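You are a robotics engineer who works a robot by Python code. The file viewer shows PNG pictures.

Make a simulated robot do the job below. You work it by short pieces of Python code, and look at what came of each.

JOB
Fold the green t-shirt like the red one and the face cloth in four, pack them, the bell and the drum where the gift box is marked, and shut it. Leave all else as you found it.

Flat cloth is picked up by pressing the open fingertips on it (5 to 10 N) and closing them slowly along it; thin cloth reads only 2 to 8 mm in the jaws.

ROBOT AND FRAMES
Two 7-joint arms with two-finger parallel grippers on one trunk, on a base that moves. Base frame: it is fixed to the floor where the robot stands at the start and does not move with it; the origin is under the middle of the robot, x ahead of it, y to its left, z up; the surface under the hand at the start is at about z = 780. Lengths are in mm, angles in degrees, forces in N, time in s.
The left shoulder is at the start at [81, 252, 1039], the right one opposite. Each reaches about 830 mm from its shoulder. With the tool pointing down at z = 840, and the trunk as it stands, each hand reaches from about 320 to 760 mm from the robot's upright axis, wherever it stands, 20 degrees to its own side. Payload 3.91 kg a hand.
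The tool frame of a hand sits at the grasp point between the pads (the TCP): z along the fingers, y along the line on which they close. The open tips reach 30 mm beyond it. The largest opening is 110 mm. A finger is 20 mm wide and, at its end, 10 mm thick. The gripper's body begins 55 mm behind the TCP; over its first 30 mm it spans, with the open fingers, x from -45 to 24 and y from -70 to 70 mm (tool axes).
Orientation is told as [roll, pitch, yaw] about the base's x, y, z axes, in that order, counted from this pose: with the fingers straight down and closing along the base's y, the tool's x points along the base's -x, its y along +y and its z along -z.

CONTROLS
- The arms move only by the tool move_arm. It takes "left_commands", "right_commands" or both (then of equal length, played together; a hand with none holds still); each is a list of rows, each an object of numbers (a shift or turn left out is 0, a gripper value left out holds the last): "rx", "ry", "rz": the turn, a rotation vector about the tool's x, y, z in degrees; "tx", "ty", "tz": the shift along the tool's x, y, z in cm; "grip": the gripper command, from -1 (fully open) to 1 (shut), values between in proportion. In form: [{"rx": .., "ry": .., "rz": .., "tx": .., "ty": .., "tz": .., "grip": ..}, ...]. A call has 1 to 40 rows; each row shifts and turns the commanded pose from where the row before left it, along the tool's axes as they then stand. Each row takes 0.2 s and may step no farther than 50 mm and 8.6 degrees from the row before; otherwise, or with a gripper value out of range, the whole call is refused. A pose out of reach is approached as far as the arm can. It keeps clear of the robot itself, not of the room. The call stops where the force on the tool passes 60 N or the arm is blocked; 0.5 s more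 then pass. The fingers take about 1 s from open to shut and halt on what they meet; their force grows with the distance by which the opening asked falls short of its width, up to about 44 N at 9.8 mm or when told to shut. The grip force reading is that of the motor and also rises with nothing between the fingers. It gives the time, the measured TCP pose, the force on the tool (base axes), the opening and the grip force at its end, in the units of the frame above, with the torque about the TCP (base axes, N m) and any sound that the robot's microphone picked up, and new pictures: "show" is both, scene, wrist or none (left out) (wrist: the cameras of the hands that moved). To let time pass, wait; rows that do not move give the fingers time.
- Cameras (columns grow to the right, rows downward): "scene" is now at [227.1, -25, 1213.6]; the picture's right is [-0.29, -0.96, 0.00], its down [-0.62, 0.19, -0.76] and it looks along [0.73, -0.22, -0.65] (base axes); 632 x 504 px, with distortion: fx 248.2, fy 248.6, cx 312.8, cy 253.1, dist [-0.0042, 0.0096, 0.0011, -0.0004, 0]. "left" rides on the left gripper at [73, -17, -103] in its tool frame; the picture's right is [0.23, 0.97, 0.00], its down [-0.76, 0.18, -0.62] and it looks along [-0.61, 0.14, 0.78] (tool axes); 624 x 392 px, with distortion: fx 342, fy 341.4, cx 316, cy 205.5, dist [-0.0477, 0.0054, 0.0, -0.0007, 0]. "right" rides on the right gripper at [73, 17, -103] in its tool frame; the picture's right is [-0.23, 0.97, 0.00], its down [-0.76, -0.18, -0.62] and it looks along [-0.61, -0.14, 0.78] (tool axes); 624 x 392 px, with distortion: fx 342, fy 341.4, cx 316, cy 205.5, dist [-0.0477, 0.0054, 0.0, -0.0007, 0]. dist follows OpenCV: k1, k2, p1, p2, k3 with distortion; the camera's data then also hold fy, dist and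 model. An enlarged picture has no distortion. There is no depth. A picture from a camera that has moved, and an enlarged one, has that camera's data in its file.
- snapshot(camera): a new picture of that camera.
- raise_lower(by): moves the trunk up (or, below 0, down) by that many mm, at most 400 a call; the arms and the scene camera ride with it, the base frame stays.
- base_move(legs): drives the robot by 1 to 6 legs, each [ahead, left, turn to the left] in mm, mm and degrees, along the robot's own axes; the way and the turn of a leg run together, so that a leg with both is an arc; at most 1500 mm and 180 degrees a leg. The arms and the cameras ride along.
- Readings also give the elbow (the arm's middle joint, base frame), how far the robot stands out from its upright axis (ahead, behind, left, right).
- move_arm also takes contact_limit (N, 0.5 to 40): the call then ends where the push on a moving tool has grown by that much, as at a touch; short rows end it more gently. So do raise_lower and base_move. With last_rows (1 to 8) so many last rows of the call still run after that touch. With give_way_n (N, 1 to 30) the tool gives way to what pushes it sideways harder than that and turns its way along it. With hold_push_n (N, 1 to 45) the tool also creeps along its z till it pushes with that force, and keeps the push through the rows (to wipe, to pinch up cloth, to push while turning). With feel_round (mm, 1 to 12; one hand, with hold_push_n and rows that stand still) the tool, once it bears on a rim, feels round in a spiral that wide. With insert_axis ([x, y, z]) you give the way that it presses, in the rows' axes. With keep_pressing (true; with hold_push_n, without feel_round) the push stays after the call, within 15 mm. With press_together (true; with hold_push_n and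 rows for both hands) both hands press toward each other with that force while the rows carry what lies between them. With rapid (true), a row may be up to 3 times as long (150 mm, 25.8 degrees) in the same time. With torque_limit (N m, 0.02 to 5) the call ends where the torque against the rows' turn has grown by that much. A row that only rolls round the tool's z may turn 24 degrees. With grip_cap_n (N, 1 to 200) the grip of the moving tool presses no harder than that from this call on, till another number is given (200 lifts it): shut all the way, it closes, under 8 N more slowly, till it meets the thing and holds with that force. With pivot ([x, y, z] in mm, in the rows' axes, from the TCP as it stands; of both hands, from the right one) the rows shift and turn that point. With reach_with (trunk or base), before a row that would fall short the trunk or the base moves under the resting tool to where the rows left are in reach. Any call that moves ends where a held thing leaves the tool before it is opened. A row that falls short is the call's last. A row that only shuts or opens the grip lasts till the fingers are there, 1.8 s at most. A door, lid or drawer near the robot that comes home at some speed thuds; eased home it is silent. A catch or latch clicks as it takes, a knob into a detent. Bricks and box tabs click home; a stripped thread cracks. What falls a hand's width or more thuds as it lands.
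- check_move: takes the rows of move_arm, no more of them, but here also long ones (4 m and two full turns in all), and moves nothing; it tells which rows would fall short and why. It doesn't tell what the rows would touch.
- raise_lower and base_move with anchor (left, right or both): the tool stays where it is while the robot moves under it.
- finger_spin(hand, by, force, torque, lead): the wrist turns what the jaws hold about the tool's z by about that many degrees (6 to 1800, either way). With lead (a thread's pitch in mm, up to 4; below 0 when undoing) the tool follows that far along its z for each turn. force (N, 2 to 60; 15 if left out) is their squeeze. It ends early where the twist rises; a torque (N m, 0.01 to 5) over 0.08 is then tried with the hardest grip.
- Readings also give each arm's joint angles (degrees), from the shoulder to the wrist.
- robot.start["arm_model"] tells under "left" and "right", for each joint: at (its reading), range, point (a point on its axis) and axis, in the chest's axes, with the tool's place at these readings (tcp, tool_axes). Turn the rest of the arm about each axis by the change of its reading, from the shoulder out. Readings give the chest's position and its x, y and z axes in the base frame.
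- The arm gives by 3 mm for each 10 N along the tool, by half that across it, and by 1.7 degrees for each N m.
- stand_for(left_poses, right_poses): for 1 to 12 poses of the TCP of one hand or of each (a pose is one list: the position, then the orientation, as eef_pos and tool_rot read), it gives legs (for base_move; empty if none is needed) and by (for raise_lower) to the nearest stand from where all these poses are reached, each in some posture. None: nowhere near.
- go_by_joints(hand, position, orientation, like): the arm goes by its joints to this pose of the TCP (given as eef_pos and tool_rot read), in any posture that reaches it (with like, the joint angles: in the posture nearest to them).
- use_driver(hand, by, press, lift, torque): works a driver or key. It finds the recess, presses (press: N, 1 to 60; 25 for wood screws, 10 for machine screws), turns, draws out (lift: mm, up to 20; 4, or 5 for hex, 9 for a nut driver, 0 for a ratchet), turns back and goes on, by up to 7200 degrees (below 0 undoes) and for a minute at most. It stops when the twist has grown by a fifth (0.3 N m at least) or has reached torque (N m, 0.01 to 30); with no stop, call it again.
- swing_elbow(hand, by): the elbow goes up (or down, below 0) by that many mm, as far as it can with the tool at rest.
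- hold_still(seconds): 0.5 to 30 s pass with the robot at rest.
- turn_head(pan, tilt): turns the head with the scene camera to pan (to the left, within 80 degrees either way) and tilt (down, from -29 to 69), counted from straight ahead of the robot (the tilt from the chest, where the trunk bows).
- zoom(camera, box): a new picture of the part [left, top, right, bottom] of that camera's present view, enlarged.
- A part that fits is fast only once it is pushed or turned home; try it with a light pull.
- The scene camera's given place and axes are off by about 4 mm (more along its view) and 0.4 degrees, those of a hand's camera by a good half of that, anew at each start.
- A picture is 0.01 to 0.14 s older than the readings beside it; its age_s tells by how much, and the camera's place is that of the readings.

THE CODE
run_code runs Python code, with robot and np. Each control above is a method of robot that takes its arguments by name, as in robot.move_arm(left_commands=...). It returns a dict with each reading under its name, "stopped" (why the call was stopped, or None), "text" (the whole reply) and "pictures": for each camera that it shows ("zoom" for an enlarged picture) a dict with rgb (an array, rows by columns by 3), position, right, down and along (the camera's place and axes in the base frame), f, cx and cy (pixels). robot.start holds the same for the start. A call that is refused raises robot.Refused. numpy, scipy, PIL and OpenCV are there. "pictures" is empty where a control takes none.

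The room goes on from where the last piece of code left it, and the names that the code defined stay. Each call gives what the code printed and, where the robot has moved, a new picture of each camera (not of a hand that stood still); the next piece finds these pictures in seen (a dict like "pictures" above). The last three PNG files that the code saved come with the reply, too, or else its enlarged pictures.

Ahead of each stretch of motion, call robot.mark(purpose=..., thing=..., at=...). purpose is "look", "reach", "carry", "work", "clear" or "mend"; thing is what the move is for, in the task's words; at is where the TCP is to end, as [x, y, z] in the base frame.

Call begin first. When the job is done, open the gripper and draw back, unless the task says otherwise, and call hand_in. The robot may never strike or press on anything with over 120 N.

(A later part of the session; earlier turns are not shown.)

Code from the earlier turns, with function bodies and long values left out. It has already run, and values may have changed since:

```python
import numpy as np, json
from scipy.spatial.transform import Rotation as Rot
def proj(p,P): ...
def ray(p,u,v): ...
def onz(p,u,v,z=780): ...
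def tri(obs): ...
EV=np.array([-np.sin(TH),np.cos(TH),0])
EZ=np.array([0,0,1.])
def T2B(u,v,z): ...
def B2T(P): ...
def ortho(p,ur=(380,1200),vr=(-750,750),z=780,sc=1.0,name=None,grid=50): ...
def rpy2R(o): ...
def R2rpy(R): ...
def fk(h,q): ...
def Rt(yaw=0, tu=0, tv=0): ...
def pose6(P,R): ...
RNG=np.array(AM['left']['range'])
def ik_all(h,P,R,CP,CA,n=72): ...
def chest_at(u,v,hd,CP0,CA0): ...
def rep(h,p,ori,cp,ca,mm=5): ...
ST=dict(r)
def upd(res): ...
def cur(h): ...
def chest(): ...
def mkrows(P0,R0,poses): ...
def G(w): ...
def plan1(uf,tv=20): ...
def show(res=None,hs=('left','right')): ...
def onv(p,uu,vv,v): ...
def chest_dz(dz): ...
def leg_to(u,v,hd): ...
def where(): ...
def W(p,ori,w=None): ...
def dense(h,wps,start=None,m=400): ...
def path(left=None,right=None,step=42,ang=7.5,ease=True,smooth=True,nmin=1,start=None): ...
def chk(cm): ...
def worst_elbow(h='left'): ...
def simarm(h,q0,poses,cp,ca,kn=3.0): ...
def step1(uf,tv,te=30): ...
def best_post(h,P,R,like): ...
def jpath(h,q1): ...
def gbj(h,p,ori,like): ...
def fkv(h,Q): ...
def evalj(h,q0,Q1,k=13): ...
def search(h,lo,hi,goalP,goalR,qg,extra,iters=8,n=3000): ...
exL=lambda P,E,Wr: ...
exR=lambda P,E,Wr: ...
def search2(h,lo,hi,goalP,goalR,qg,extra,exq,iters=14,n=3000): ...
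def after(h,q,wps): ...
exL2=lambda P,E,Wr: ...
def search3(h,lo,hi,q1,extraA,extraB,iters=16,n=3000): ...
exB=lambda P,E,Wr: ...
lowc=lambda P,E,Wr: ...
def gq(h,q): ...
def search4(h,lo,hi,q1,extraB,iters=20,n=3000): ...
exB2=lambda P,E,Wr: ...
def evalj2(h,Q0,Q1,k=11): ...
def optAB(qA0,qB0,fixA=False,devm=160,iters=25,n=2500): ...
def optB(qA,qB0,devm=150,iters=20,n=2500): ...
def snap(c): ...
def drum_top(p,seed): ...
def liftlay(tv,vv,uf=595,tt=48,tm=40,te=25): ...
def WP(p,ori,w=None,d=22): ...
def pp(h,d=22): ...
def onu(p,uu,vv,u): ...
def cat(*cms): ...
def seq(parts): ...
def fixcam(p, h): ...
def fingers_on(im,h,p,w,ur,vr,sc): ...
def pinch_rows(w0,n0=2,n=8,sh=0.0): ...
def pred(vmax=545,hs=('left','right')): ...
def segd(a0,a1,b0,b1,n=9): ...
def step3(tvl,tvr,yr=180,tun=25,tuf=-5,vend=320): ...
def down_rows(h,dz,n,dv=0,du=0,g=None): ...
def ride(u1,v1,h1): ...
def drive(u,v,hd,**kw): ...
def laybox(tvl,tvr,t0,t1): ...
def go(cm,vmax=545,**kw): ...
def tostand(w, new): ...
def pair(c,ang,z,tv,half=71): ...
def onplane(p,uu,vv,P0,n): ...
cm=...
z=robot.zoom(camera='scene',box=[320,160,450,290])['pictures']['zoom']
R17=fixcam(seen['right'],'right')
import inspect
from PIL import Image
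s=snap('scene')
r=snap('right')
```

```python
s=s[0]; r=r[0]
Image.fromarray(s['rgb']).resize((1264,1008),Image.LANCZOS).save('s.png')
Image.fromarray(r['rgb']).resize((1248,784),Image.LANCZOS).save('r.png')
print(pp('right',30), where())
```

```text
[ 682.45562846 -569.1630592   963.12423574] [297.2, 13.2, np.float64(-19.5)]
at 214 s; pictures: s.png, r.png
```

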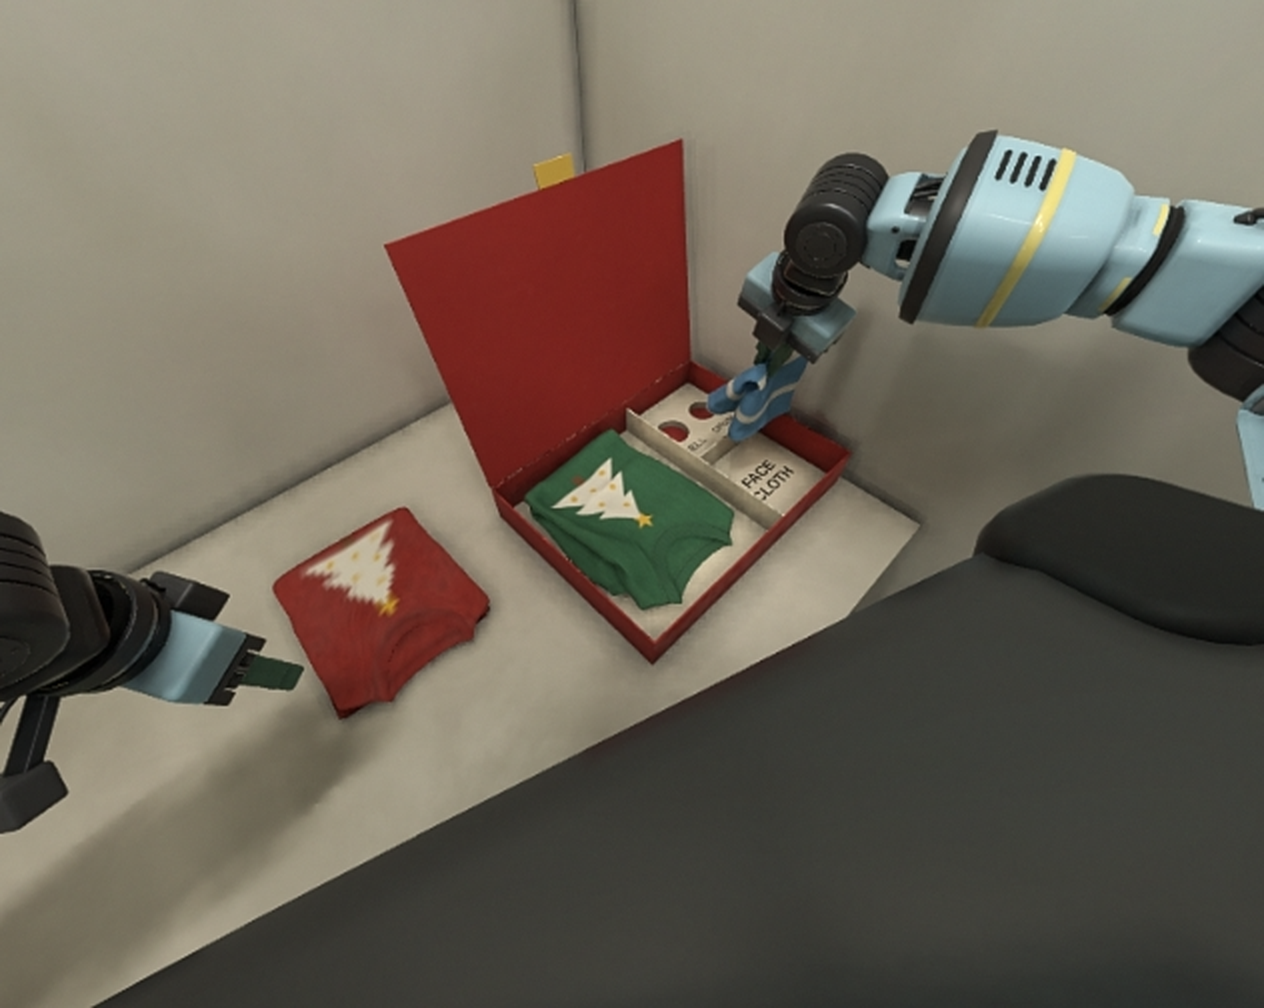

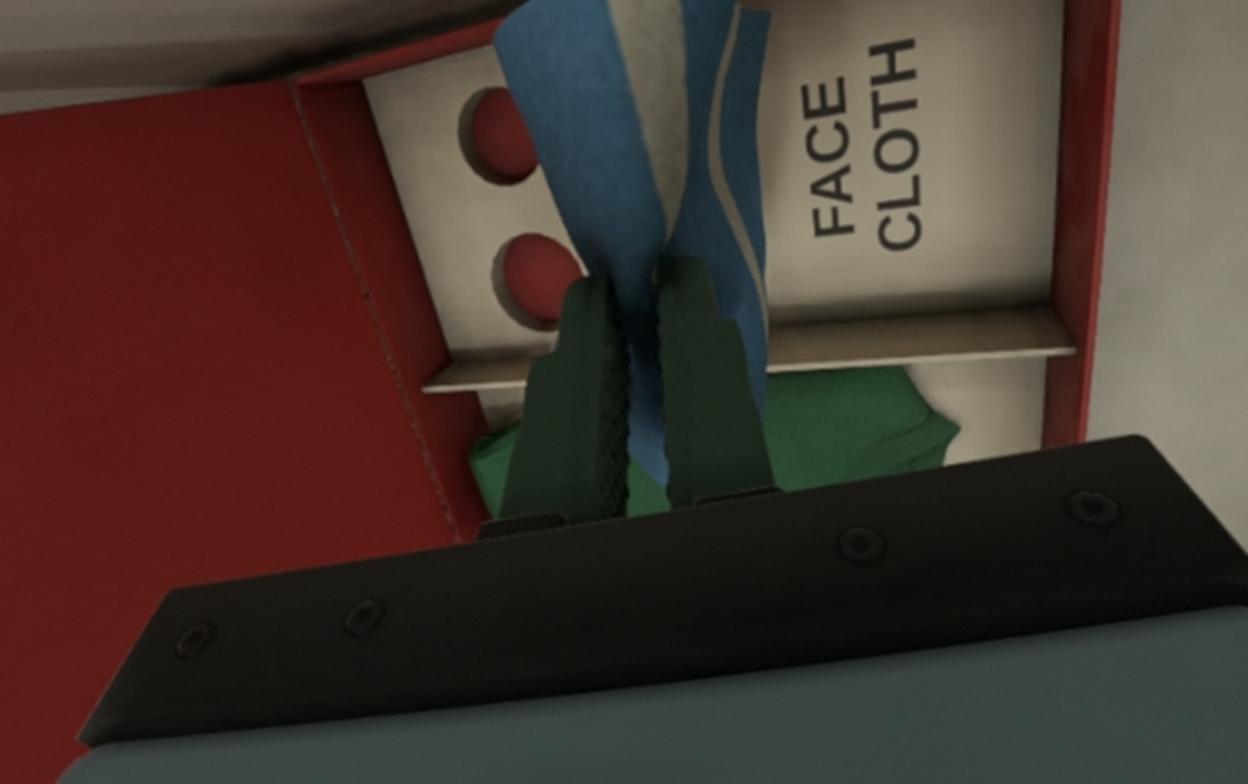

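```python
z=robot.zoom(camera='scene',box=[320,140,440,270])['pictures']['zoom']
Image.fromarray(z['rgb']).save('z.png'); print(z['rgb'].shape)
# project planned points
for P in [(682,-569,963),(682,-569,871),(720,-569,875),(714,-497,835),(714,-643,835)]:
    print(P, proj(z,T2B(*P)).round(), (proj(fixcam(r,'right'),T2B(*P))*2).round())
```

```text
(504, 632, 3)
(682, -569, 963) [335. 172.] [653. 307.]
(682, -569, 871) [306. 276.] [725. 218.]
(720, -569, 875) [266. 248.] [616. 236.]
(714, -497, 835) [203. 338.] [690. 375.]
(714, -643, 835) [320. 247.] [625.   2.]
at 214 s; pictures: z.png
```

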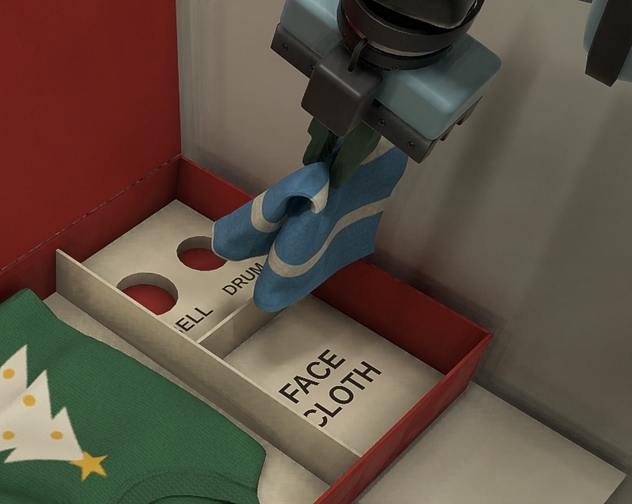

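```python
for px in [(213,250),(215,222),(240,262),(258,305),(275,311),(375,252),(408,155)]:
    print(px,[onv(z,*px,v).round() .tolist() for v in (-505,-520,-540,-620)])
rr=fixcam(r,'right')
for px in [(497,40),(768,12),(665,485),(765,400)]:
    d=[B2T(onz(rr,px[0]/2,px[1]/2,zz)).round().tolist() for zz in (870,890,910,930)]
    print(px,d,[proj(z,T2B(*x)).round().tolist() for x in d])
```

```text
(213, 250) [[724.0, -505.0, 909.0], [734.0, -520.0, 894.0], [747.0, -540.0, 873.0], [800.0, -620.0, 792.0]]
(215, 222) [[726.0, -505.0, 932.0], [736.0, -520.0, 918.0], [749.0, -540.0, 899.0], [803.0, -620.0, 821.0]]
(240, 262) [[700.0, -505.0, 913.0], [710.0, -520.0, 898.0], [722.0, -540.0, 878.0], [771.0, -620.0, 797.0]]
(258, 305) [[679.0, -505.0, 887.0], [688.0, -520.0, 871.0], [699.0, -540.0, 850.0], [745.0, -620.0, 764.0]]
(275, 311) [[666.0, -505.0, 891.0], [674.0, -520.0, 875.0], [684.0, -540.0, 854.0], [727.0, -620.0, 769.0]]
(375, 252) [[612.0, -505.0, 977.0], [618.0, -520.0, 964.0], [626.0, -540.0, 947.0], [659.0, -620.0, 878.0]]
(408, 155) [[612.0, -505.0, 1044.0], [618.0, -520.0, 1034.0], [626.0, -540.0, 1020.0], [659.0, -620.0, 963.0]]
(497, 40) [[749.0, -638.0, 870.0], [740.0, -636.0, 890.0], [730.0, -633.0, 910.0], [720.0, -631.0, 930.0]] [[290.0, 195.0], [303.0, 180.0], [316.0, 166.0], [332.0, 150.0]]
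(768, 12) [[661.0, -627.0, 870.0], [659.0, -626.0, 890.0], [656.0, -625.0, 910.0], [654.0, -623.0, 930.0]] [[375.0, 254.0], [384.0, 235.0], [394.0, 216.0], [403.0, 196.0]]
(665, 485) [[723.0, -462.0, 870.0], [715.0, -475.0, 890.0], [708.0, -488.0, 910.0], [700.0, -501.0, 930.0]] [[167.0, 321.0], [191.0, 297.0], [215.0, 272.0], [241.0, 246.0]]
(765, 400) [[677.0, -500.0, 870.0], [673.0, -510.0, 890.0], [669.0, -519.0, 910.0], [666.0, -529.0, 930.0]] [[252.0, 328.0], [271.0, 303.0], [289.0, 278.0], [308.0, 250.0]]
at 214 s; pictures: none, as the robot has not moved
```

```python
wp=[WP((688,-573,925),(90,15,-13),d=30),WP((702,-573,886),(90,17,-13),d=30),WP((690,-573,866),(90,18,-13),d=30),WP((668,-573,848),(90,17,-13),d=30)]
wp2=[WP((632,-573,822),(90,10,-13),d=30),WP((603,-573,806),(90,4,-13),d=30)]
cm=path(right=wp+wp2,step=16); print(pred()); chk(cm)
cm=path(right=wp,step=16)
robot.mark(purpose='carry',thing='face cloth',at=[float(x) for x in wp2[-1][0]])
res=go(cm)
z=robot.zoom(camera='scene',box=[330,170,450,290])['pictures']['zoom']
Image.fromarray(z['rgb']).save('z.png'); print(pp('right',30))
```

```text
pred right elb v -567 -552 minz 1070 err 0 mg 34 end [64, 63, -56, 98, 55, -81, -78] [ 284. -552. 1070.]
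True
check: every row is in reach rows 15
 pred right elb v -567 -556 minz 1086 err 0 mg 37 end [72, 63, -61, 97, 56, -72, -75] [ 299. -556. 1086.]
check: every row is in reach rows 10
t 216.5 stopped None
  >> right joints allow a turn about the tool's z of: [250.0, -110.0]
  >> stops so far: 1
left T [761.   53.3 961.6] z [ 0.17 -0.14 -0.97] y [0.86 0.5  0.08] w 59.7 gf 0.1 F [ 0.3 -0.6 -0.3] elb [ 723.  383. 1185.] q [112, 51, -98, 126, 75, -77, 36]
right T [ 662.4 -565.4  875.1] z [ 0.29 -0.21 -0.93] y [-0.96 -0.04 -0.29] w 9.1 gf 42.1 F [ 0.4 -1.1  0. ] elb [ 317. -567. 1150.] q [101, 65, -99, 97, 64, -60, -68]
[ 671.03683995 -571.78964703  847.11018317]
at 217 s; pictures: scene, right, z.png
```

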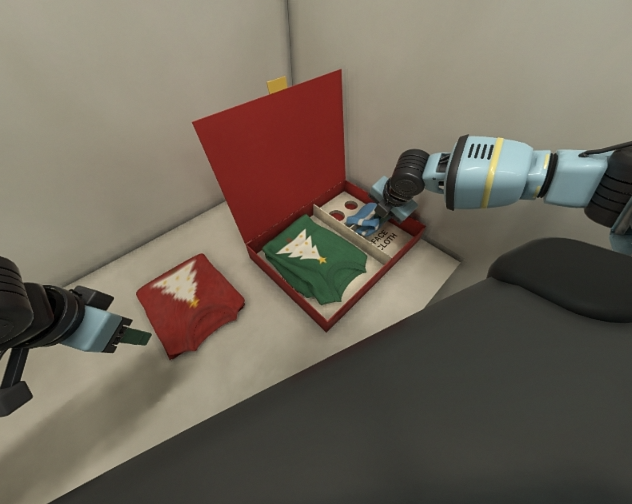

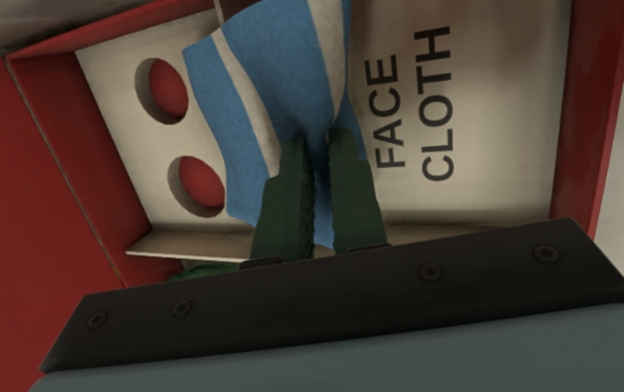

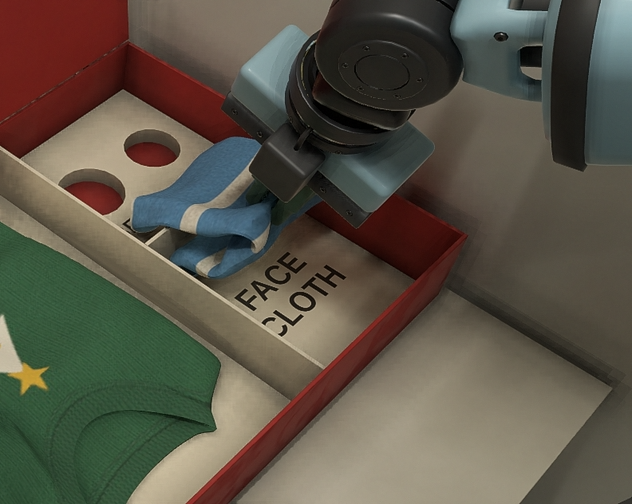

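```python
wp2=[WP((632,-574,828),(90,11,-13),d=30),WP((600,-574,808),(90,4,-13),d=30)]
cm=path(right=wp2,step=16)
res=go(cm,contact_limit=8)
z=robot.zoom(camera='scene',box=[330,170,450,290])['pictures']['zoom']
Image.fromarray(z['rgb']).save('z.png'); print(pp('right',30))
```

```text
pred right elb v -568 -562 minz 1098 err 0 mg 38 end [75, 67, -71, 99, 60, -77, -74] [ 288. -562. 1098.]
check: every row is in reach rows 7
t 220.1 stopped None
  >> right joints allow a turn about the tool's z of: [240.0, -100.0]
  >> stops so far: 1
left T [760.9  53.3 961.7] z [ 0.17 -0.14 -0.97] y [0.86 0.5  0.08] w 59.7 gf 0.0 F [-1.   0.2  0.7] elb [ 723.  383. 1185.] q [112, 51, -98, 126, 75, -77, 36]
right T [ 595.9 -567.4  836.3] z [ 0.07 -0.23 -0.97] y [-1.   -0.01 -0.07] w 9.0 gf 41.5 F [-0.6 -0.3  0.4] elb [ 301. -569. 1144.] q [98, 67, -101, 99, 66, -68, -69]
[ 597.90808596 -574.11168024  807.14010355]
at 220 s; pictures: scene, right, z.png
```

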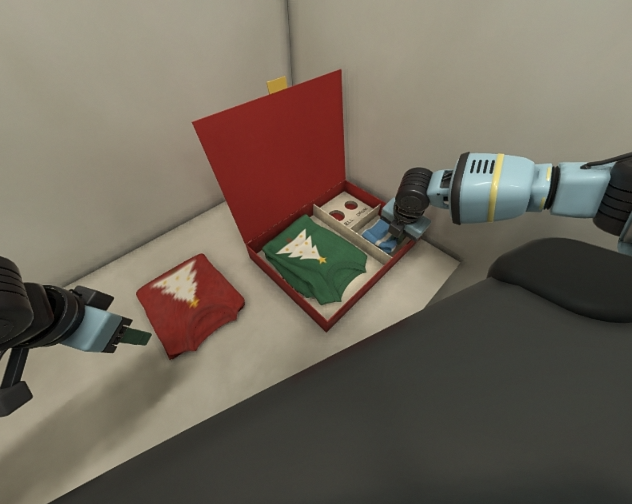

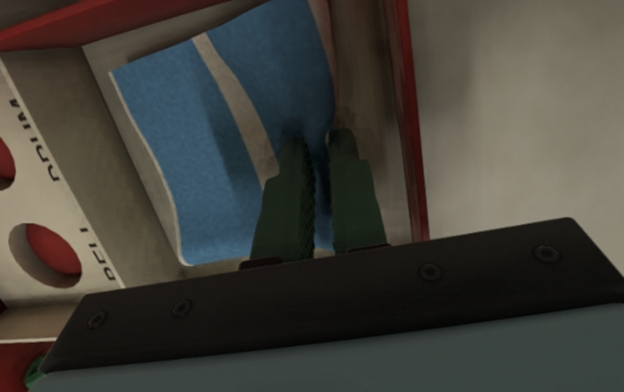

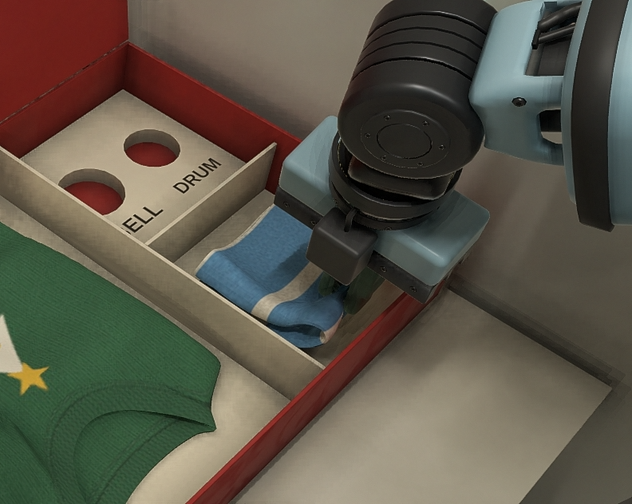

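```python
rr=fixcam(seen['right'],'right')
for px in [(112,72),(181,264),(270,2)]: print(px,B2T(onz(rr,*px,792)).round())
for px in [(85,46),(181,275)]: print('floor corner',px,B2T(onz(rr,*px,785)).round())
for px in [(397,10),(424,235)]: print('rim',px,B2T(onz(rr,*px,845)).round())
for px in [(328,80),(322,20)]: print('edge',px,B2T(onz(rr,*px,815)).round())
Image.fromarray(seen['right']['rgb']).resize((1248,784),Image.LANCZOS).save('r.png')
```

```text
(112, 72) [ 694. -627.  792.]
(181, 264) [ 704. -514.  792.]
(270, 2) [ 610. -637.  792.]
floor corner (85, 46) [ 708. -642.  785.]
floor corner (181, 275) [ 713. -502.  785.]
rim (397, 10) [ 565. -620.  845.]
rim (424, 235) [ 564. -548.  845.]
edge (328, 80) [ 590. -603.  815.]
edge (322, 20) [ 588. -624.  815.]
at 220 s; pictures: r.png
```

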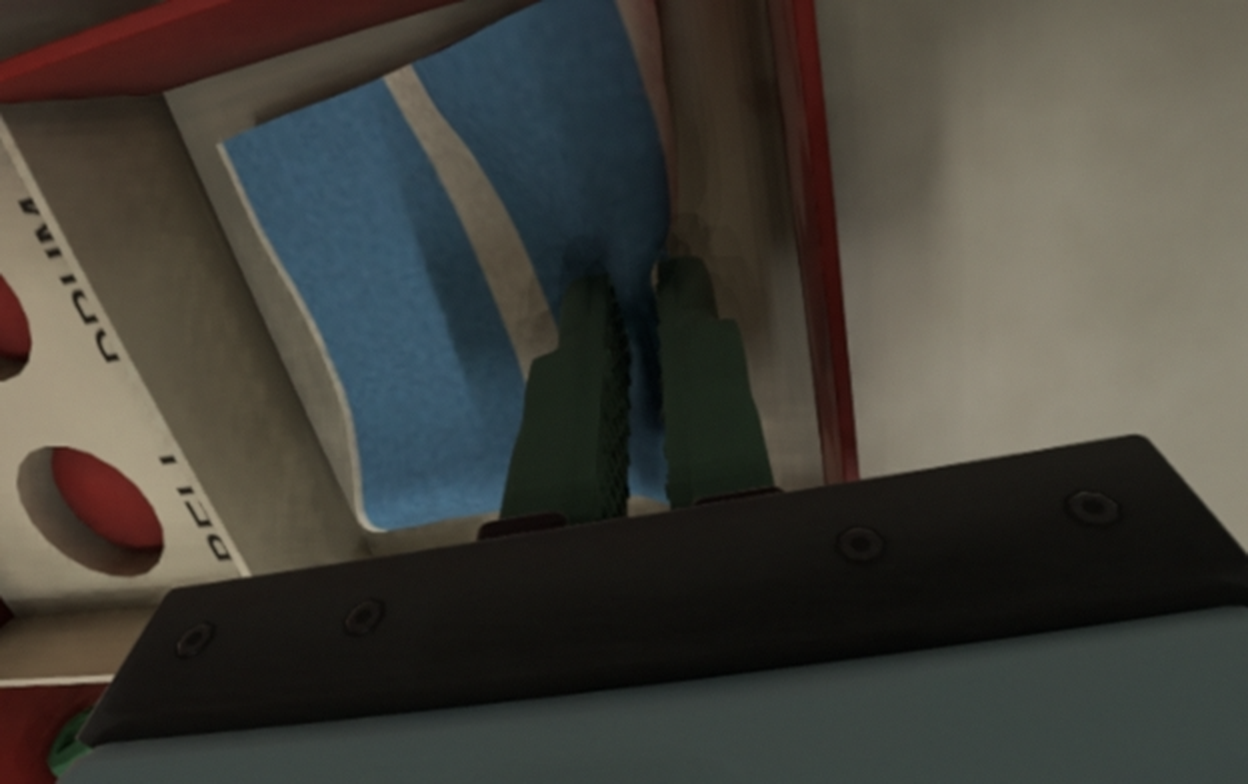

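```python
wp=[WP((595,-572,822),(90,3,-13),21,d=30),WP((592,-566,850),(90,2,-13),21,d=30),WP((610,-545,935),(90,4,-12),21,d=30)]
robot.mark(purpose='clear',thing='face cloth',at=[float(x) for x in wp[-1][0]])
cm=path(right=wp,step=22)
cm['right_commands']=[dict(grip=G(21)),dict(grip=G(21))]+cm['right_commands']
res=go(cm)
z=robot.zoom(camera='scene',box=[330,170,450,290])['pictures']['zoom']
Image.fromarray(z['rgb']).save('z.png'); print(pp('right',30))
```

```text
pred right elb v -570 -568 minz 1125 err 0 mg 20 end [83, 67, -61, 108, 68, -95, -73] [ 295. -568. 1125.]
check: every row is in reach rows 10
t 222.6 stopped None
  >> right joints allow a turn about the tool's z of: [240.0, -100.0]
  >> stops so far: 1
left T [761.   53.3 961.5] z [ 0.17 -0.14 -0.97] y [0.86 0.5  0.08] w 59.7 gf 0.0 F [-1.  -0.1  0.9] elb [ 724.  387. 1185.] q [113, 51, -98, 126, 75, -77, 36]
right T [ 610.9 -537.3  963. ] z [ 0.07 -0.21 -0.97] y [-1.   -0.   -0.07] w 21.1 gf 0.1 F [ 0.7  0.9 -0.6] elb [ 301. -573. 1180.] q [110, 69, -94, 108, 75, -85, -69]
[ 612.89141402 -543.71587681  933.76003378]
at 223 s; pictures: scene, right, z.png
```

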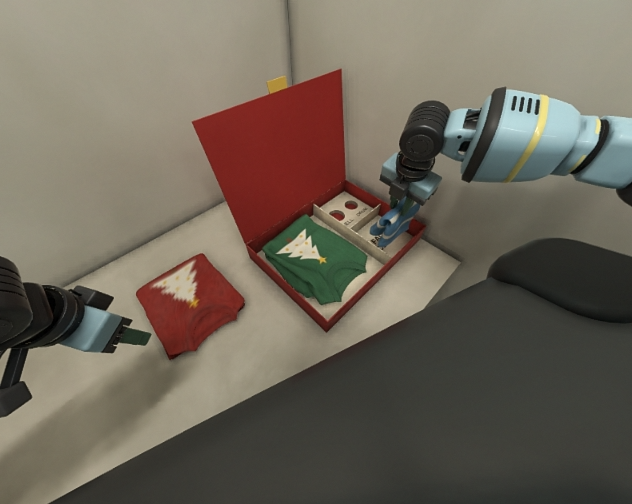

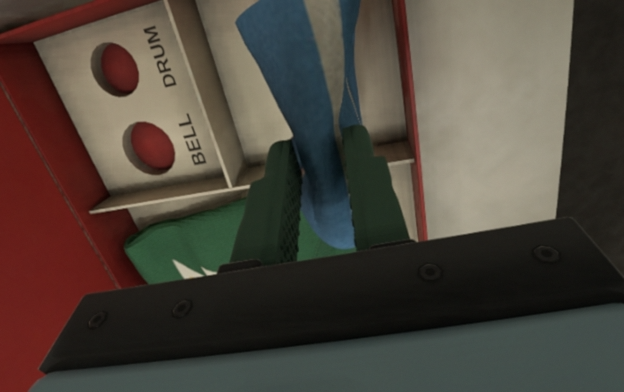

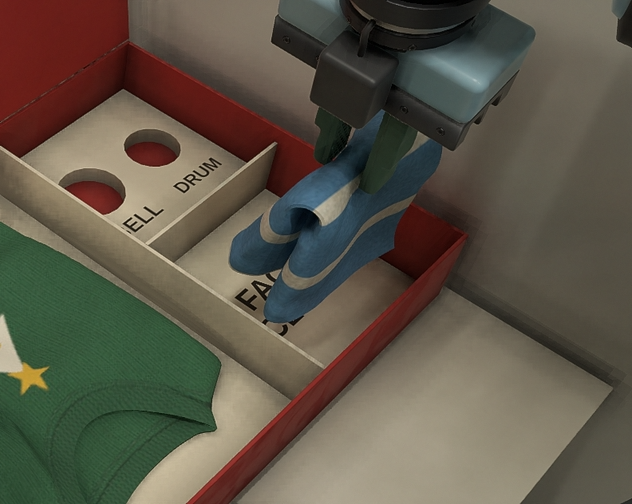

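```python
wp=[WP((650,-570,945),(90,11,-13),d=30),WP((688,-573,925),(90,15,-13),d=30),WP((702,-573,886),(90,17,-13),d=30),WP((690,-573,866),(90,18,-13),d=30),WP((668,-573,848),(90,17,-13),d=30),WP((632,-574,828),(90,11,-13),d=30),WP((601,-574,808),(90,4,-13),d=30)]
robot.mark(purpose='mend',thing='face cloth',at=[float(x) for x in wp[-1][0]])
cm=path(right=wp,step=16)
cm['right_commands']=[dict(grip=1.0),dict(grip=1.0)]+cm['right_commands']
res=go(cm)
z=robot.zoom(camera='scene',box=[330,170,450,290])['pictures']['zoom']
Image.fromarray(z['rgb']).save('z.png'); print(pp('right',30))
```

```text
pred right elb v -571 -551 minz 1064 err 0 mg 29 end [62, 63, -53, 99, 55, -83, -78] [ 281. -551. 1064.]
check: every row is in reach rows 20
t 229.5 stopped None
  >> right joints allow a turn about the tool's z of: [240.0, -100.0]
  >> stops so far: 1
left T [761.   53.3 961.6] z [ 0.17 -0.14 -0.97] y [0.86 0.5  0.08] w 59.7 gf 0.0 F [-0.2 -0.6  0.3] elb [ 725.  385. 1181.] q [112, 51, -98, 126, 75, -76, 36]
right T [ 596.4 -567.7  838.1] z [ 0.07 -0.23 -0.97] y [-1.   -0.01 -0.07] w 8.8 gf 44.0 F [ 0.5 -0.4  0.9] elb [ 303. -569. 1145.] q [98, 67, -101, 99, 66, -68, -70]
[ 598.47543026 -574.64240191  808.9793511 ]
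at 230 s; pictures: scene, right, z.png
```

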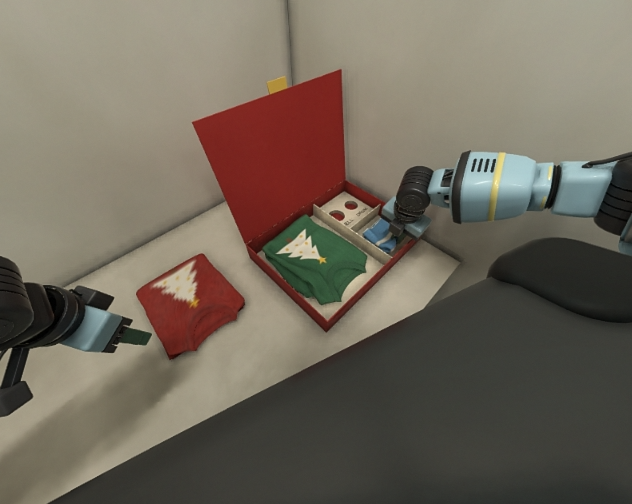

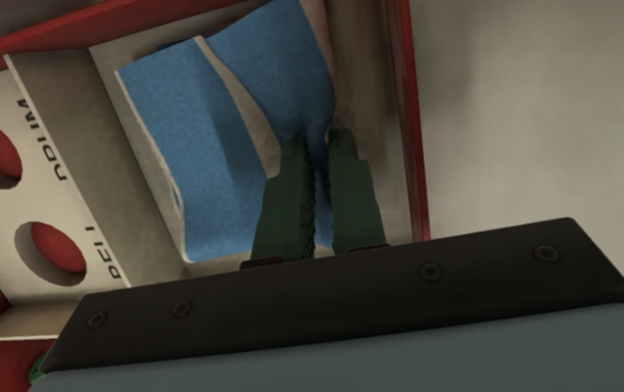

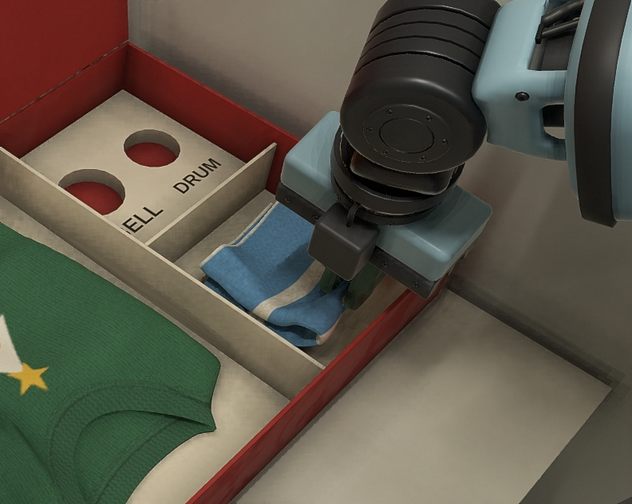

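```python
robot.mark(purpose='clear',thing='face cloth',at=[float(x) for x in WP((614,-570,835),(90,4,-13),d=30)[0]])
P,R=cur('right')
rows=[]
ws=[18,27,36,45,55,55]; du=[0,2,4.5,4.5,4.5,1.5]; dz=[0,1,2,2,3,8]
for w,a,b in zip(ws,du,dz):
    t=R.T@T2B(a,0.22*b,b)/10
    rows.append(dict(tx=float(t[0]),ty=float(t[1]),tz=float(t[2]),grip=G(w)))
t=R.T@T2B(-1,2,10)/10
rows.append(dict(tx=float(t[0]),ty=float(t[1]),tz=float(t[2])))
res=robot.move_arm(right_commands=rows); show(res,('right',))
z=robot.zoom(camera='scene',box=[330,170,450,290])['pictures']['zoom']
Image.fromarray(z['rgb']).save('z.png'); print(pp('right',30))
```

```text
t 231.5 stopped None
  >> right joints allow a turn about the tool's z of: [240.0, -100.0]
  >> stops so far: 1
right T [ 611.1 -562.8  864.4] z [ 0.07 -0.23 -0.97] y [-1.   -0.01 -0.07] w 55.2 gf 0.0 F [-0.5  0.1 -0.6] elb [ 312. -568. 1149.] q [100, 66, -99, 99, 68, -72, -70]
[ 613.20580198 -569.73565666  835.2793511 ]
at 232 s; pictures: scene, right, z.png
```

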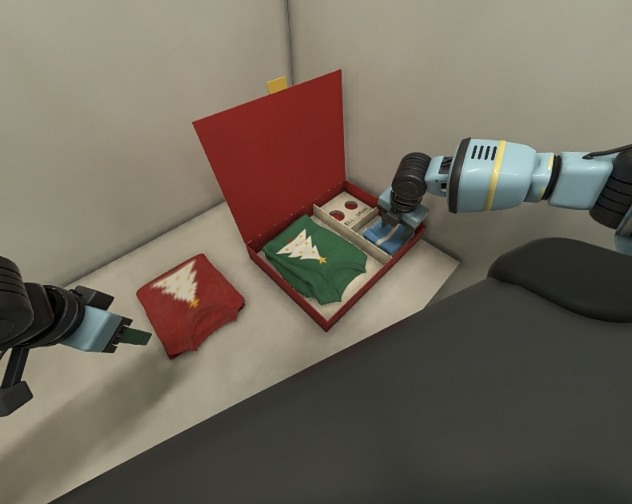

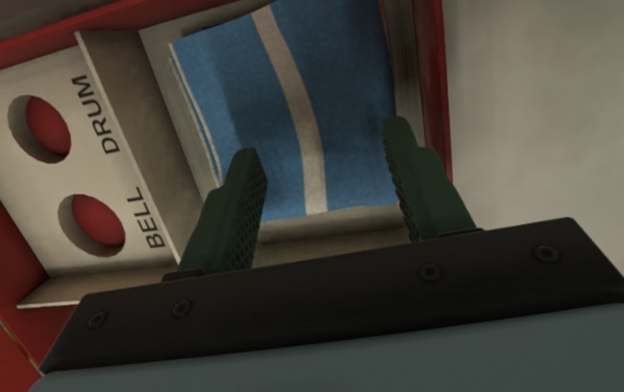

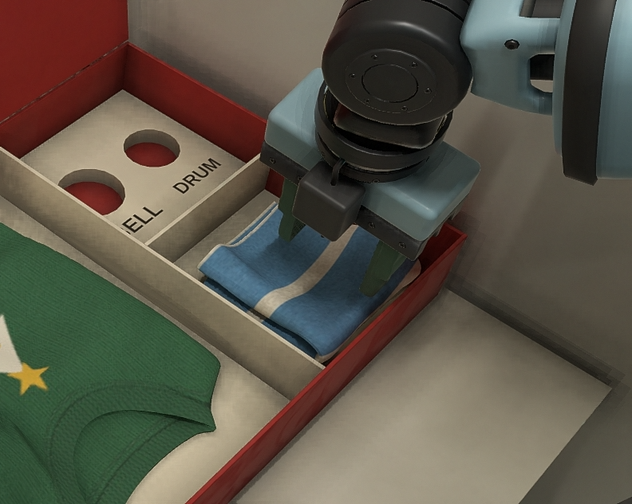

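```python
pA=fixcam(seen['right'],'right'); pB=fixcam(r,'right'); pC=rr; pZ=z
ims=[ortho(p,(700,880),(-660,-480),798,3.0,None,20) for p in (pA,pB,pC,pZ)]
Image.fromarray(np.vstack([np.hstack(ims[:2]),np.hstack(ims[2:])])).save('o.png')
```

```text
at 232 s; pictures: o.png
```

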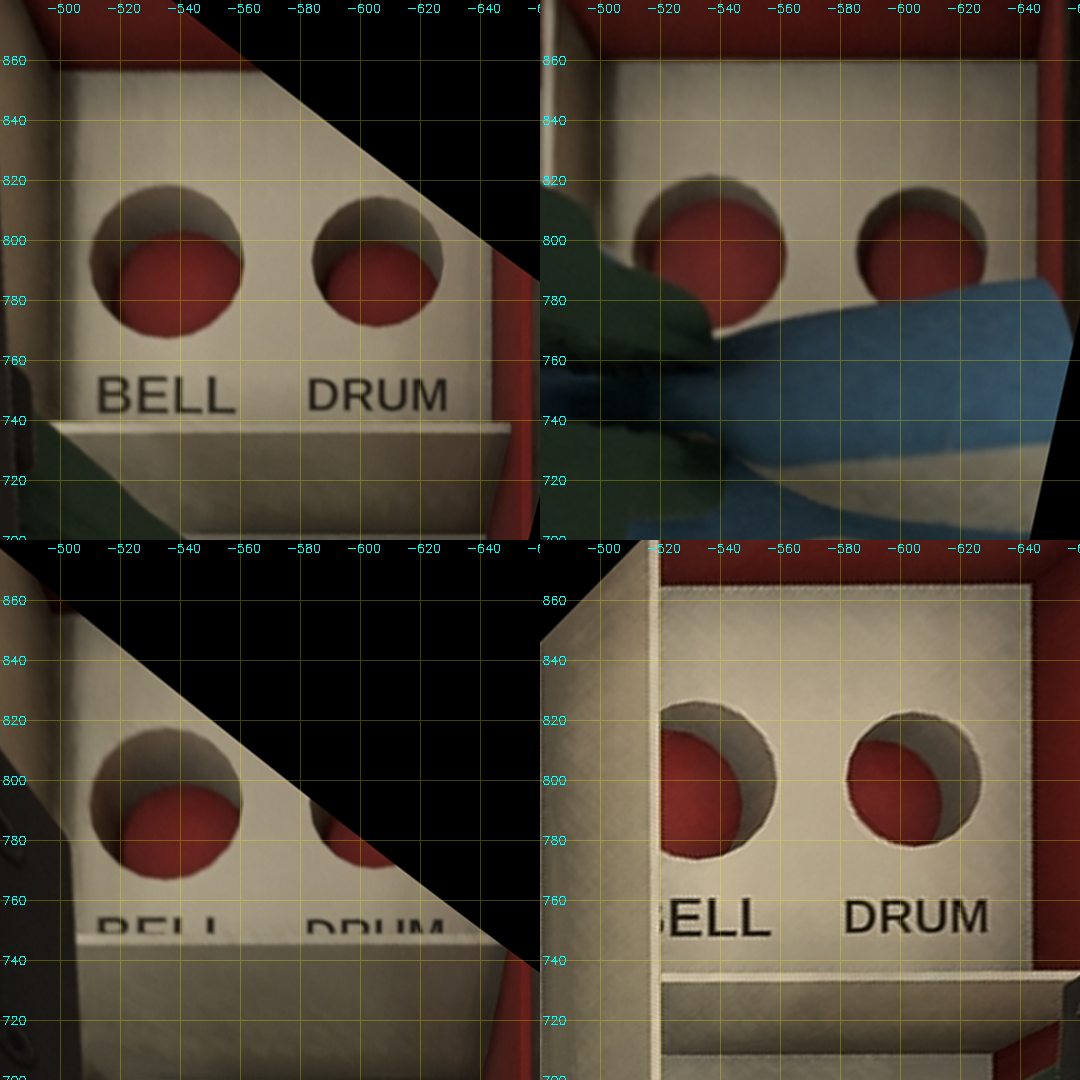

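```python
HB=(795,-536); HD=(795,-606)
print(RNG.tolist()); print(ST['stands out'])
print({k:robot.start[k] for k in robot.start if 'joint angles' in k or 'stands' in k or 'elbow' in k or 'eef' in k})
cp,ca=chest(); u0,v0,h0=where()
def rel(P):
    u0,v0,h0=where(); return Rot.from_euler('z',-h0,degrees=True).apply(B2T(P)-[u0,v0,0])
def Rd(az,tilt,yawoff=0):
    # fingers lean by tilt toward azimuth az (table frame); closing axis level, camera on the near side
    return Rot.from_rotvec(EZ*np.radians(az)).as_matrix()@Rt(yawoff,tilt,0)
def Prel(a,l,z):
    u0,v0,h0=where(); d=Rot.from_euler('z',h0,degrees=True).apply([a,l,0]); return T2B(u0+d[0],v0+d[1],z)
for h,sg in (('right',-1),('left',1)):
    q0=np.array(ST[h+'_joint angles'])
    for a,l,zz,az,ti in [(470,200,920,0,30),(480,170,920,-15,35),(450,200,900,0,30)]:
        sol=ik_all(h,Prel(a,sg*l,zz),Rd(h0+sg*az,ti),cp,ca,n=36)
        print(h,a,l,zz)
        for q,e,mg in sol:
            if mg>12 and q[1]<90 and q[5]<0: print('   ',q.round().astype(int).tolist(),rel(e).round(),round(np.hypot(*rel(e)[:2])),round(mg))
```

```text
[[-66.0, 170.0], [-23.0, 147.0], [-147.0, 147.0], [2.0, 144.0], [-164.0, 164.0], [-115.0, 115.0], [-172.0, 172.0]]
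[543.0, 280.0, 559.0, 613.0]
{'left_eef_pos': [418.0, 108.8, 1016.2], 'left_joint angles': [126.7, 27.6, -62.6, 113.0, -75.1, 115.2, -90.5], 'left_elbow': [384.8, 384.9, 1068.5], 'right_eef_pos': [332.0, -528.4, 1006.2], 'right_joint angles': [66.3, 118.4, -24.3, 112.5, 116.2, -91.1, 9.0], 'right_elbow': [23.2, -551.1, 1175.6], 'stands out': [476.0, 316.0, 455.0, 620.0]}
right 470 200 920
    [127, 43, -128, 125, 49, -61, 98] [ 303. -459. 1237.] 550 19
    [117, 47, -116, 125, 48, -68, 91] [ 293. -476. 1194.] 559 19
    [104, 50, -101, 125, 46, -74, 85] [ 281. -486. 1150.] 562 19
    [91, 51, -86, 125, 43, -81, 78] [ 267. -488. 1105.] 557 19
    [78, 49, -71, 125, 40, -87, 71] [ 253. -482. 1061.] 545 19
    [67, 45, -57, 125, 36, -92, 64] [ 238. -468. 1019.] 525 19
    [58, 40, -46, 125, 31, -97, 56] [ 223. -447.  980.] 499 18
    [50, 33, -37, 125, 26, -102, 48] [ 208. -418.  945.] 467 13
right 480 170 920
    [125, 42, -128, 125, 40, -53, 90] [ 306. -457. 1229.] 550 19
    [115, 47, -116, 125, 41, -59, 81] [ 295. -474. 1188.] 559 19
    [103, 50, -101, 125, 41, -65, 74] [ 282. -484. 1144.] 560 19
    [90, 50, -86, 125, 40, -71, 66] [ 267. -486. 1099.] 555 19
    [77, 49, -71, 125, 38, -77, 59] [ 252. -480. 1055.] 542 19
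    [66, 45, -58, 125, 35, -82, 51] [ 236. -466. 1014.] 523 19
    [56, 40, -46, 125, 32, -87, 43] [ 219. -445.  975.] 496 19
    [49, 33, -37, 125, 28, -92, 35] [ 203. -417.  941.] 464 19
    [44, 26, -29, 125, 23, -96, 27] [ 189. -383.  913.] 427 19
    [40, 18, -22, 125, 18, -99, 18] [ 175. -344.  891.] 385 16
    [37, 10, -16, 125, 12, -101, 9] [ 163. -301.  876.] 342 14
    [35, 2, -11, 125, 6, -103, 0] [ 153. -255.  869.] 298 12
right 450 200 900
    [124, 43, -129, 128, 43, -62, 102] [ 304. -461. 1222.] 552 16
    [113, 48, -117, 128, 43, -69, 95] [ 291. -479. 1180.] 560 16
    [101, 51, -102, 128, 41, -75, 87] [ 275. -489. 1136.] 561 16
    [87, 52, -86, 128, 39, -81, 80] [ 258. -492. 1091.] 555 16
    [74, 50, -71, 128, 36, -87, 73] [ 240. -486. 1048.] 542 16
    [62, 46, -57, 128, 32, -92, 65] [ 222. -472. 1006.] 521 16
    [53, 41, -46, 128, 28, -96, 57] [ 203. -450.  968.] 494 16
    [45, 34, -37, 128, 23, -100, 48] [ 185. -422.  934.] 461 15
left 470 200 920
    [51, 32, -37, 125, 26, -102, 48] [208. 417. 944.] 466 13
    [58, 39, -46, 125, 31, -98, 56] [223. 446. 978.] 498 17
    [67, 44, -58, 125, 36, -93, 64] [ 238.  468. 1016.] 525 19
    [78, 48, -71, 125, 40, -87, 71] [ 253.  482. 1058.] 544 19
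    [91, 50, -86, 125, 43, -81, 78] [ 267.  489. 1103.] 557 19
    [104, 49, -101, 125, 46, -75, 84] [ 281.  487. 1147.] 562 19
    [116, 46, -115, 125, 48, -68, 91] [ 293.  477. 1192.] 560 19
    [126, 42, -127, 125, 49, -61, 98] [ 303.  460. 1234.] 551 19
left 480 170 920
    [35, 1, -12, 124, 6, -103, 0] [153. 255. 869.] 297 12
    [38, 9, -17, 124, 12, -101, 9] [163. 300. 876.] 341 14
    [41, 17, -23, 124, 17, -99, 18] [175. 342. 890.] 384 16
    [45, 25, -30, 124, 23, -96, 27] [188. 382. 912.] 426 19
    [50, 32, -37, 124, 27, -92, 35] [203. 416. 940.] 463 20
    [57, 38, -47, 124, 31, -87, 43] [219. 444. 974.] 495 20
    [66, 44, -58, 124, 35, -83, 51] [ 236.  466. 1012.] 522 20
    [77, 47, -71, 124, 37, -77, 58] [ 252.  480. 1053.] 542 20
    [89, 49, -86, 124, 40, -71, 66] [ 267.  487. 1097.] 555 20
    [102, 49, -101, 124, 41, -66, 73] [ 282.  485. 1141.] 561 20
    [114, 46, -115, 124, 41, -60, 81] [ 295.  475. 1185.] 559 20
    [124, 42, -127, 124, 41, -54, 89] [ 306.  458. 1227.] 551 20
left 450 200 900
    [46, 33, -37, 128, 23, -101, 48] [185. 421. 932.] 460 14
    [53, 40, -46, 128, 28, -97, 57] [203. 450. 966.] 493 16
    [62, 45, -58, 128, 32, -92, 65] [ 222.  471. 1004.] 521 16
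    [74, 49, -71, 128, 36, -87, 72] [ 240.  486. 1045.] 542 16
    [87, 50, -86, 128, 39, -81, 80] [ 258.  492. 1089.] 555 16
    [100, 50, -101, 128, 41, -75, 87] [ 275.  490. 1133.] 562 16
    [113, 47, -116, 128, 43, -69, 94] [ 290.  480. 1177.] 561 16
    [123, 42, -128, 128, 44, -63, 102] [ 304.  462. 1219.] 553 16
at 232 s; pictures: none, as the robot has not moved
```

```python
wp=[WP((614,-562,870),(90,4,-13),d=30),WP((625,-530,950),(85,6,-13),d=30)]
robot.mark(purpose='clear',thing='face cloth',at=[float(x) for x in wp[-1][0]])
res=go(path(right=wp,step=35))
def jpath(h,q1,n=9):
    cp,ca=chest(); q0=np.array(ST[h+'_joint angles'])
    for a in np.linspace(0,1,n):
        p,R,pts,_=fk(h,q0+(np.array(q1)-q0)*a); P=cp+ca@p; Rb=ca@R
        print('  ',h,'tip',B2T(P+30*Rb[:,2]).round(),'cam',B2T(P+Rb@[90,0,-103]).round(),'wr',B2T(cp+ca@pts[5]).round(),'elb',B2T(cp+ca@pts[3]).round())
QT=[52,33,-38,125,28,-92,35]
jpath('right',QT); jpath('left',QT)
z=robot.zoom(camera='scene',box=[330,170,450,290])['pictures']['zoom']
Image.fromarray(z['rgb']).save('z.png')
```

```text
pred right elb v -568 -566 minz 1141 err 0 mg 21 end [92, 66, -69, 109, 69, -94, -64] [ 306. -566. 1141.]
check: every row is in reach rows 5
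t 233.0 stopped None
  >> right joints allow a turn about the tool's z of: [230.0, -110.0]
  >> stops so far: 1
left T [761.   53.3 961.6] z [ 0.17 -0.14 -0.97] y [0.86 0.5  0.08] w 59.7 gf 0.0 F [-0.3 -0.1  0.2] elb [ 725.  385. 1181.] q [112, 51, -98, 126, 75, -76, 36]
right T [ 624.6 -525.1  979.6] z [ 0.1  -0.22 -0.97] y [-0.99  0.07 -0.12] w 55.2 gf 0.1 F [0.5 0.3 0.2] elb [ 309. -570. 1182.] q [111, 67, -93, 108, 75, -86, -62]
   right tip [ 627. -531.  951.] cam [ 604. -589. 1099.] wr [ 604. -482. 1165.] elb [ 308. -569. 1183.]
   right tip [ 651. -498.  941.] cam [ 612. -552. 1087.] wr [ 616. -445. 1152.] elb [ 331. -564. 1163.]
   right tip [ 673. -462.  931.] cam [ 614. -514. 1071.] wr [ 623. -410. 1139.] elb [ 351. -556. 1139.]
   right tip [ 690. -424.  922.] cam [ 611. -476. 1052.] wr [ 625. -378. 1127.] elb [ 367. -546. 1110.]
   right tip [ 704. -388.  916.] cam [ 604. -438. 1031.] wr [ 623. -350. 1117.] elb [ 377. -532. 1079.]
   right tip [ 713. -355.  913.] cam [ 594. -401. 1010.] wr [ 618. -327. 1109.] elb [ 382. -516. 1046.]
   right tip [ 719. -329.  911.] cam [ 584. -364.  991.] wr [ 610. -310. 1101.] elb [ 381. -497. 1012.]
   right tip [ 721. -312.  911.] cam [ 575. -328.  975.] wr [ 600. -300. 1095.] elb [ 373. -475.  979.]
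   right tip [ 719. -305.  910.] cam [ 567. -296.  964.] wr [ 588. -295. 1087.] elb [ 360. -450.  948.]
   left tip [766.  50. 933.] cam [ 700.  145. 1044.] wr [ 728.   81. 1147.] elb [ 723.  387. 1184.]
   left tip [767.  25. 931.] cam [ 700.  128. 1034.] wr [ 720.   67. 1142.] elb [ 727.  376. 1156.]
   left tip [770.   2. 931.] cam [ 699.  112. 1025.] wr [ 714.   57. 1136.] elb [ 727.  365. 1127.]
   left tip [773. -16. 932.] cam [ 698.   98. 1016.] wr [ 710.   50. 1131.] elb [ 723.  357. 1096.]
   left tip [779. -29. 933.] cam [ 698.   87. 1008.] wr [ 708.   47. 1126.] elb [ 715.  350. 1064.]
   left tip [788. -35. 933.] cam [698.  80. 999.] wr [ 708.   48. 1120.] elb [ 702.  344. 1033.]
   left tip [800. -33. 930.] cam [699.  78. 989.] wr [ 710.   53. 1111.] elb [ 684.  341. 1003.]
   left tip [813. -20. 923.] cam [701.  81. 978.] wr [ 713.   62. 1101.] elb [662. 339. 974.]
   left tip [826.   2. 910.] cam [702.  89. 964.] wr [ 718.   76. 1087.] elb [636. 339. 948.]
at 233 s; pictures: scene, right, z.png
```

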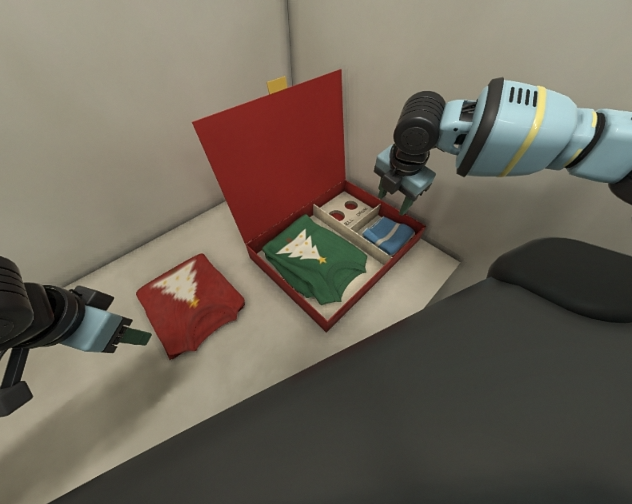

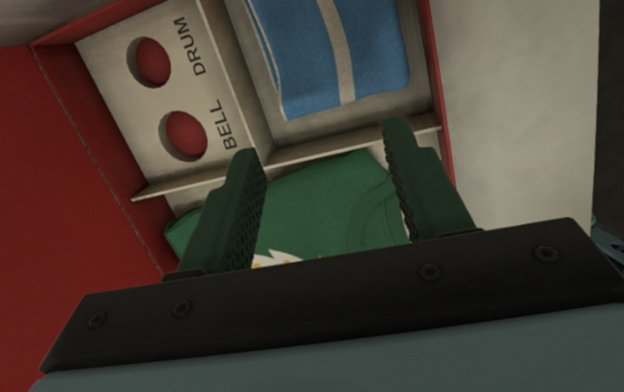

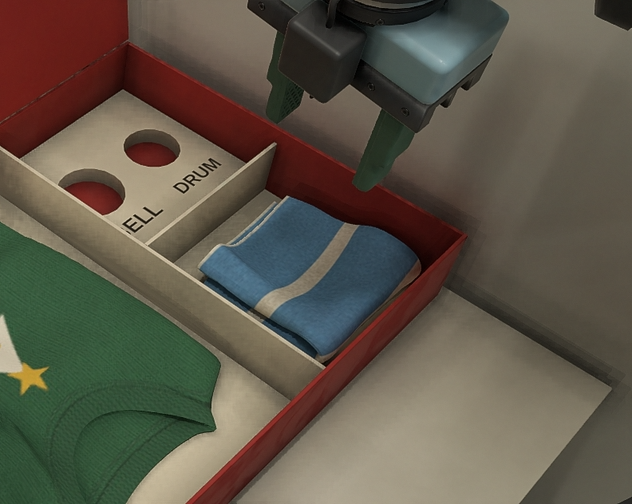

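```python
pH=fixcam(seen['right'],'right')
cp,ca=chest()
robot.mark(purpose='clear',thing='gift box',at=[float(x) for x in cp+ca@fk('right',QT)[0]])
res=gq('right',QT)
robot.mark(purpose='clear',thing='gift box',at=[float(x) for x in cp+ca@fk('left',QT)[0]])
res=gq('left',QT)
print(ST['stands out'],where())
```

```text
t 235.8 stopped None
  >> stops so far: 1
left T [760.9  53.3 961.8] z [ 0.17 -0.14 -0.97] y [0.86 0.5  0.08] w 59.7 gf 0.1 F [-0.7  0.3 -0.1] elb [ 722.  387. 1181.] q [113, 51, -98, 126, 75, -77, 36]
right T [ 700.1 -303.2  934.4] z [ 0.59 -0.05 -0.8 ] y [ 0.06  1.   -0.02] w 55.2 gf 0.0 F [-0.3 -0.6  0.1] elb [ 363. -467.  962.] q [56, 36, -43, 125, 30, -90, 39]
t 238.6 stopped None
  >> stops so far: 1
left T [812.8   9.6 930.4] z [ 0.49 -0.33 -0.81] y [0.58 0.82 0.02] w 59.7 gf 0.2 F [ 0.1 -0.2  0. ] elb [648. 348. 961.] q [55, 36, -43, 125, 30, -90, 39]
right T [ 700.2 -303.5  934.7] z [ 0.59 -0.05 -0.8 ] y [ 0.05  1.   -0.02] w 55.2 gf 0.1 F [-0.1  0.4  0.1] elb [ 365. -470.  963.] q [56, 36, -43, 125, 30, -90, 39]
[526.0, 280.0, 510.0, 509.0] [297.3, 13.2, np.float64(-19.5)]
at 239 s; pictures: scene, right, left
```

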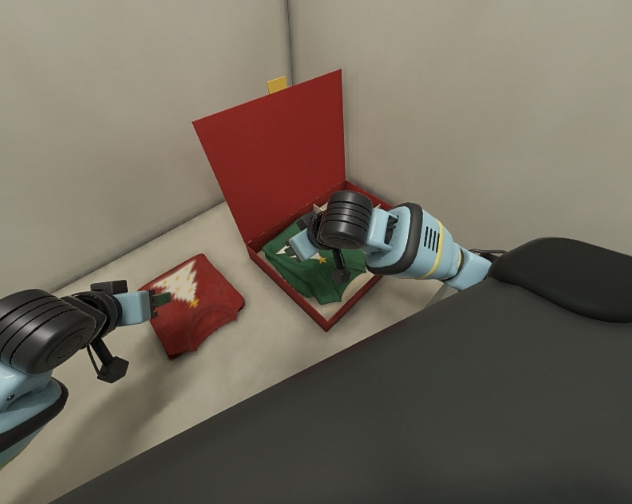

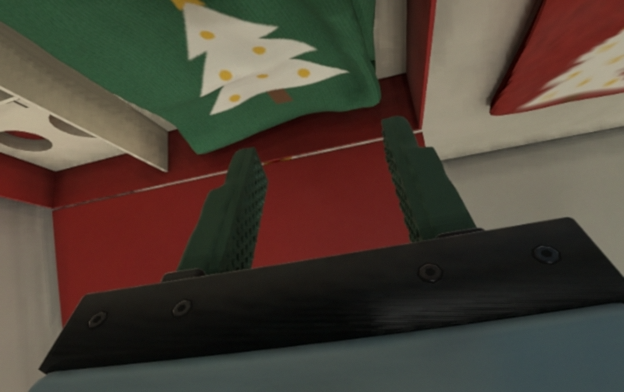

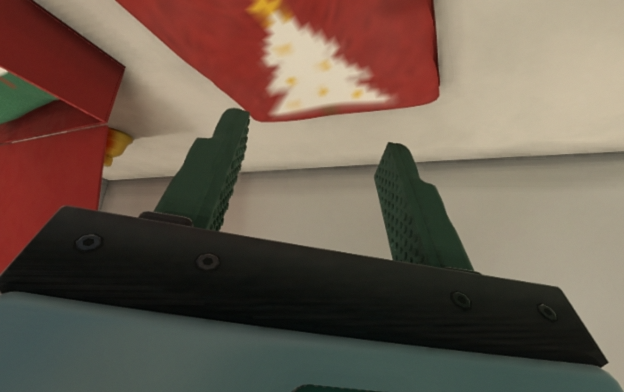

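```python
pL=seen['left']
zl=robot.zoom(camera='left',box=[65,110,177,180])['pictures']['zoom']
Image.fromarray(zl['rgb']).resize((1248,784),Image.LANCZOS).save('z.png'); print(zl['rgb'].shape, B2T(pL['position']))
for px in [(131,138),(118,130),(108,128),(107,166)]:
    print(px,[B2T(onz(pL,*px,zz)).round().tolist() for zz in (781,800,830)])
```

```text
(388, 624, 3) [702.93985034  65.37627096 970.9       ]
(131, 138) [[978.0, -380.0, 781.0], [951.0, -336.0, 800.0], [907.0, -265.0, 830.0]]
(118, 130) [[955.0, -377.0, 781.0], [930.0, -332.0, 800.0], [890.0, -262.0, 830.0]]
(108, 128) [[947.0, -387.0, 781.0], [922.0, -341.0, 800.0], [884.0, -270.0, 830.0]]
(107, 166) [[1053.0, -549.0, 781.0], [1018.0, -487.0, 800.0], [963.0, -390.0, 830.0]]
at 239 s; pictures: z.png
```

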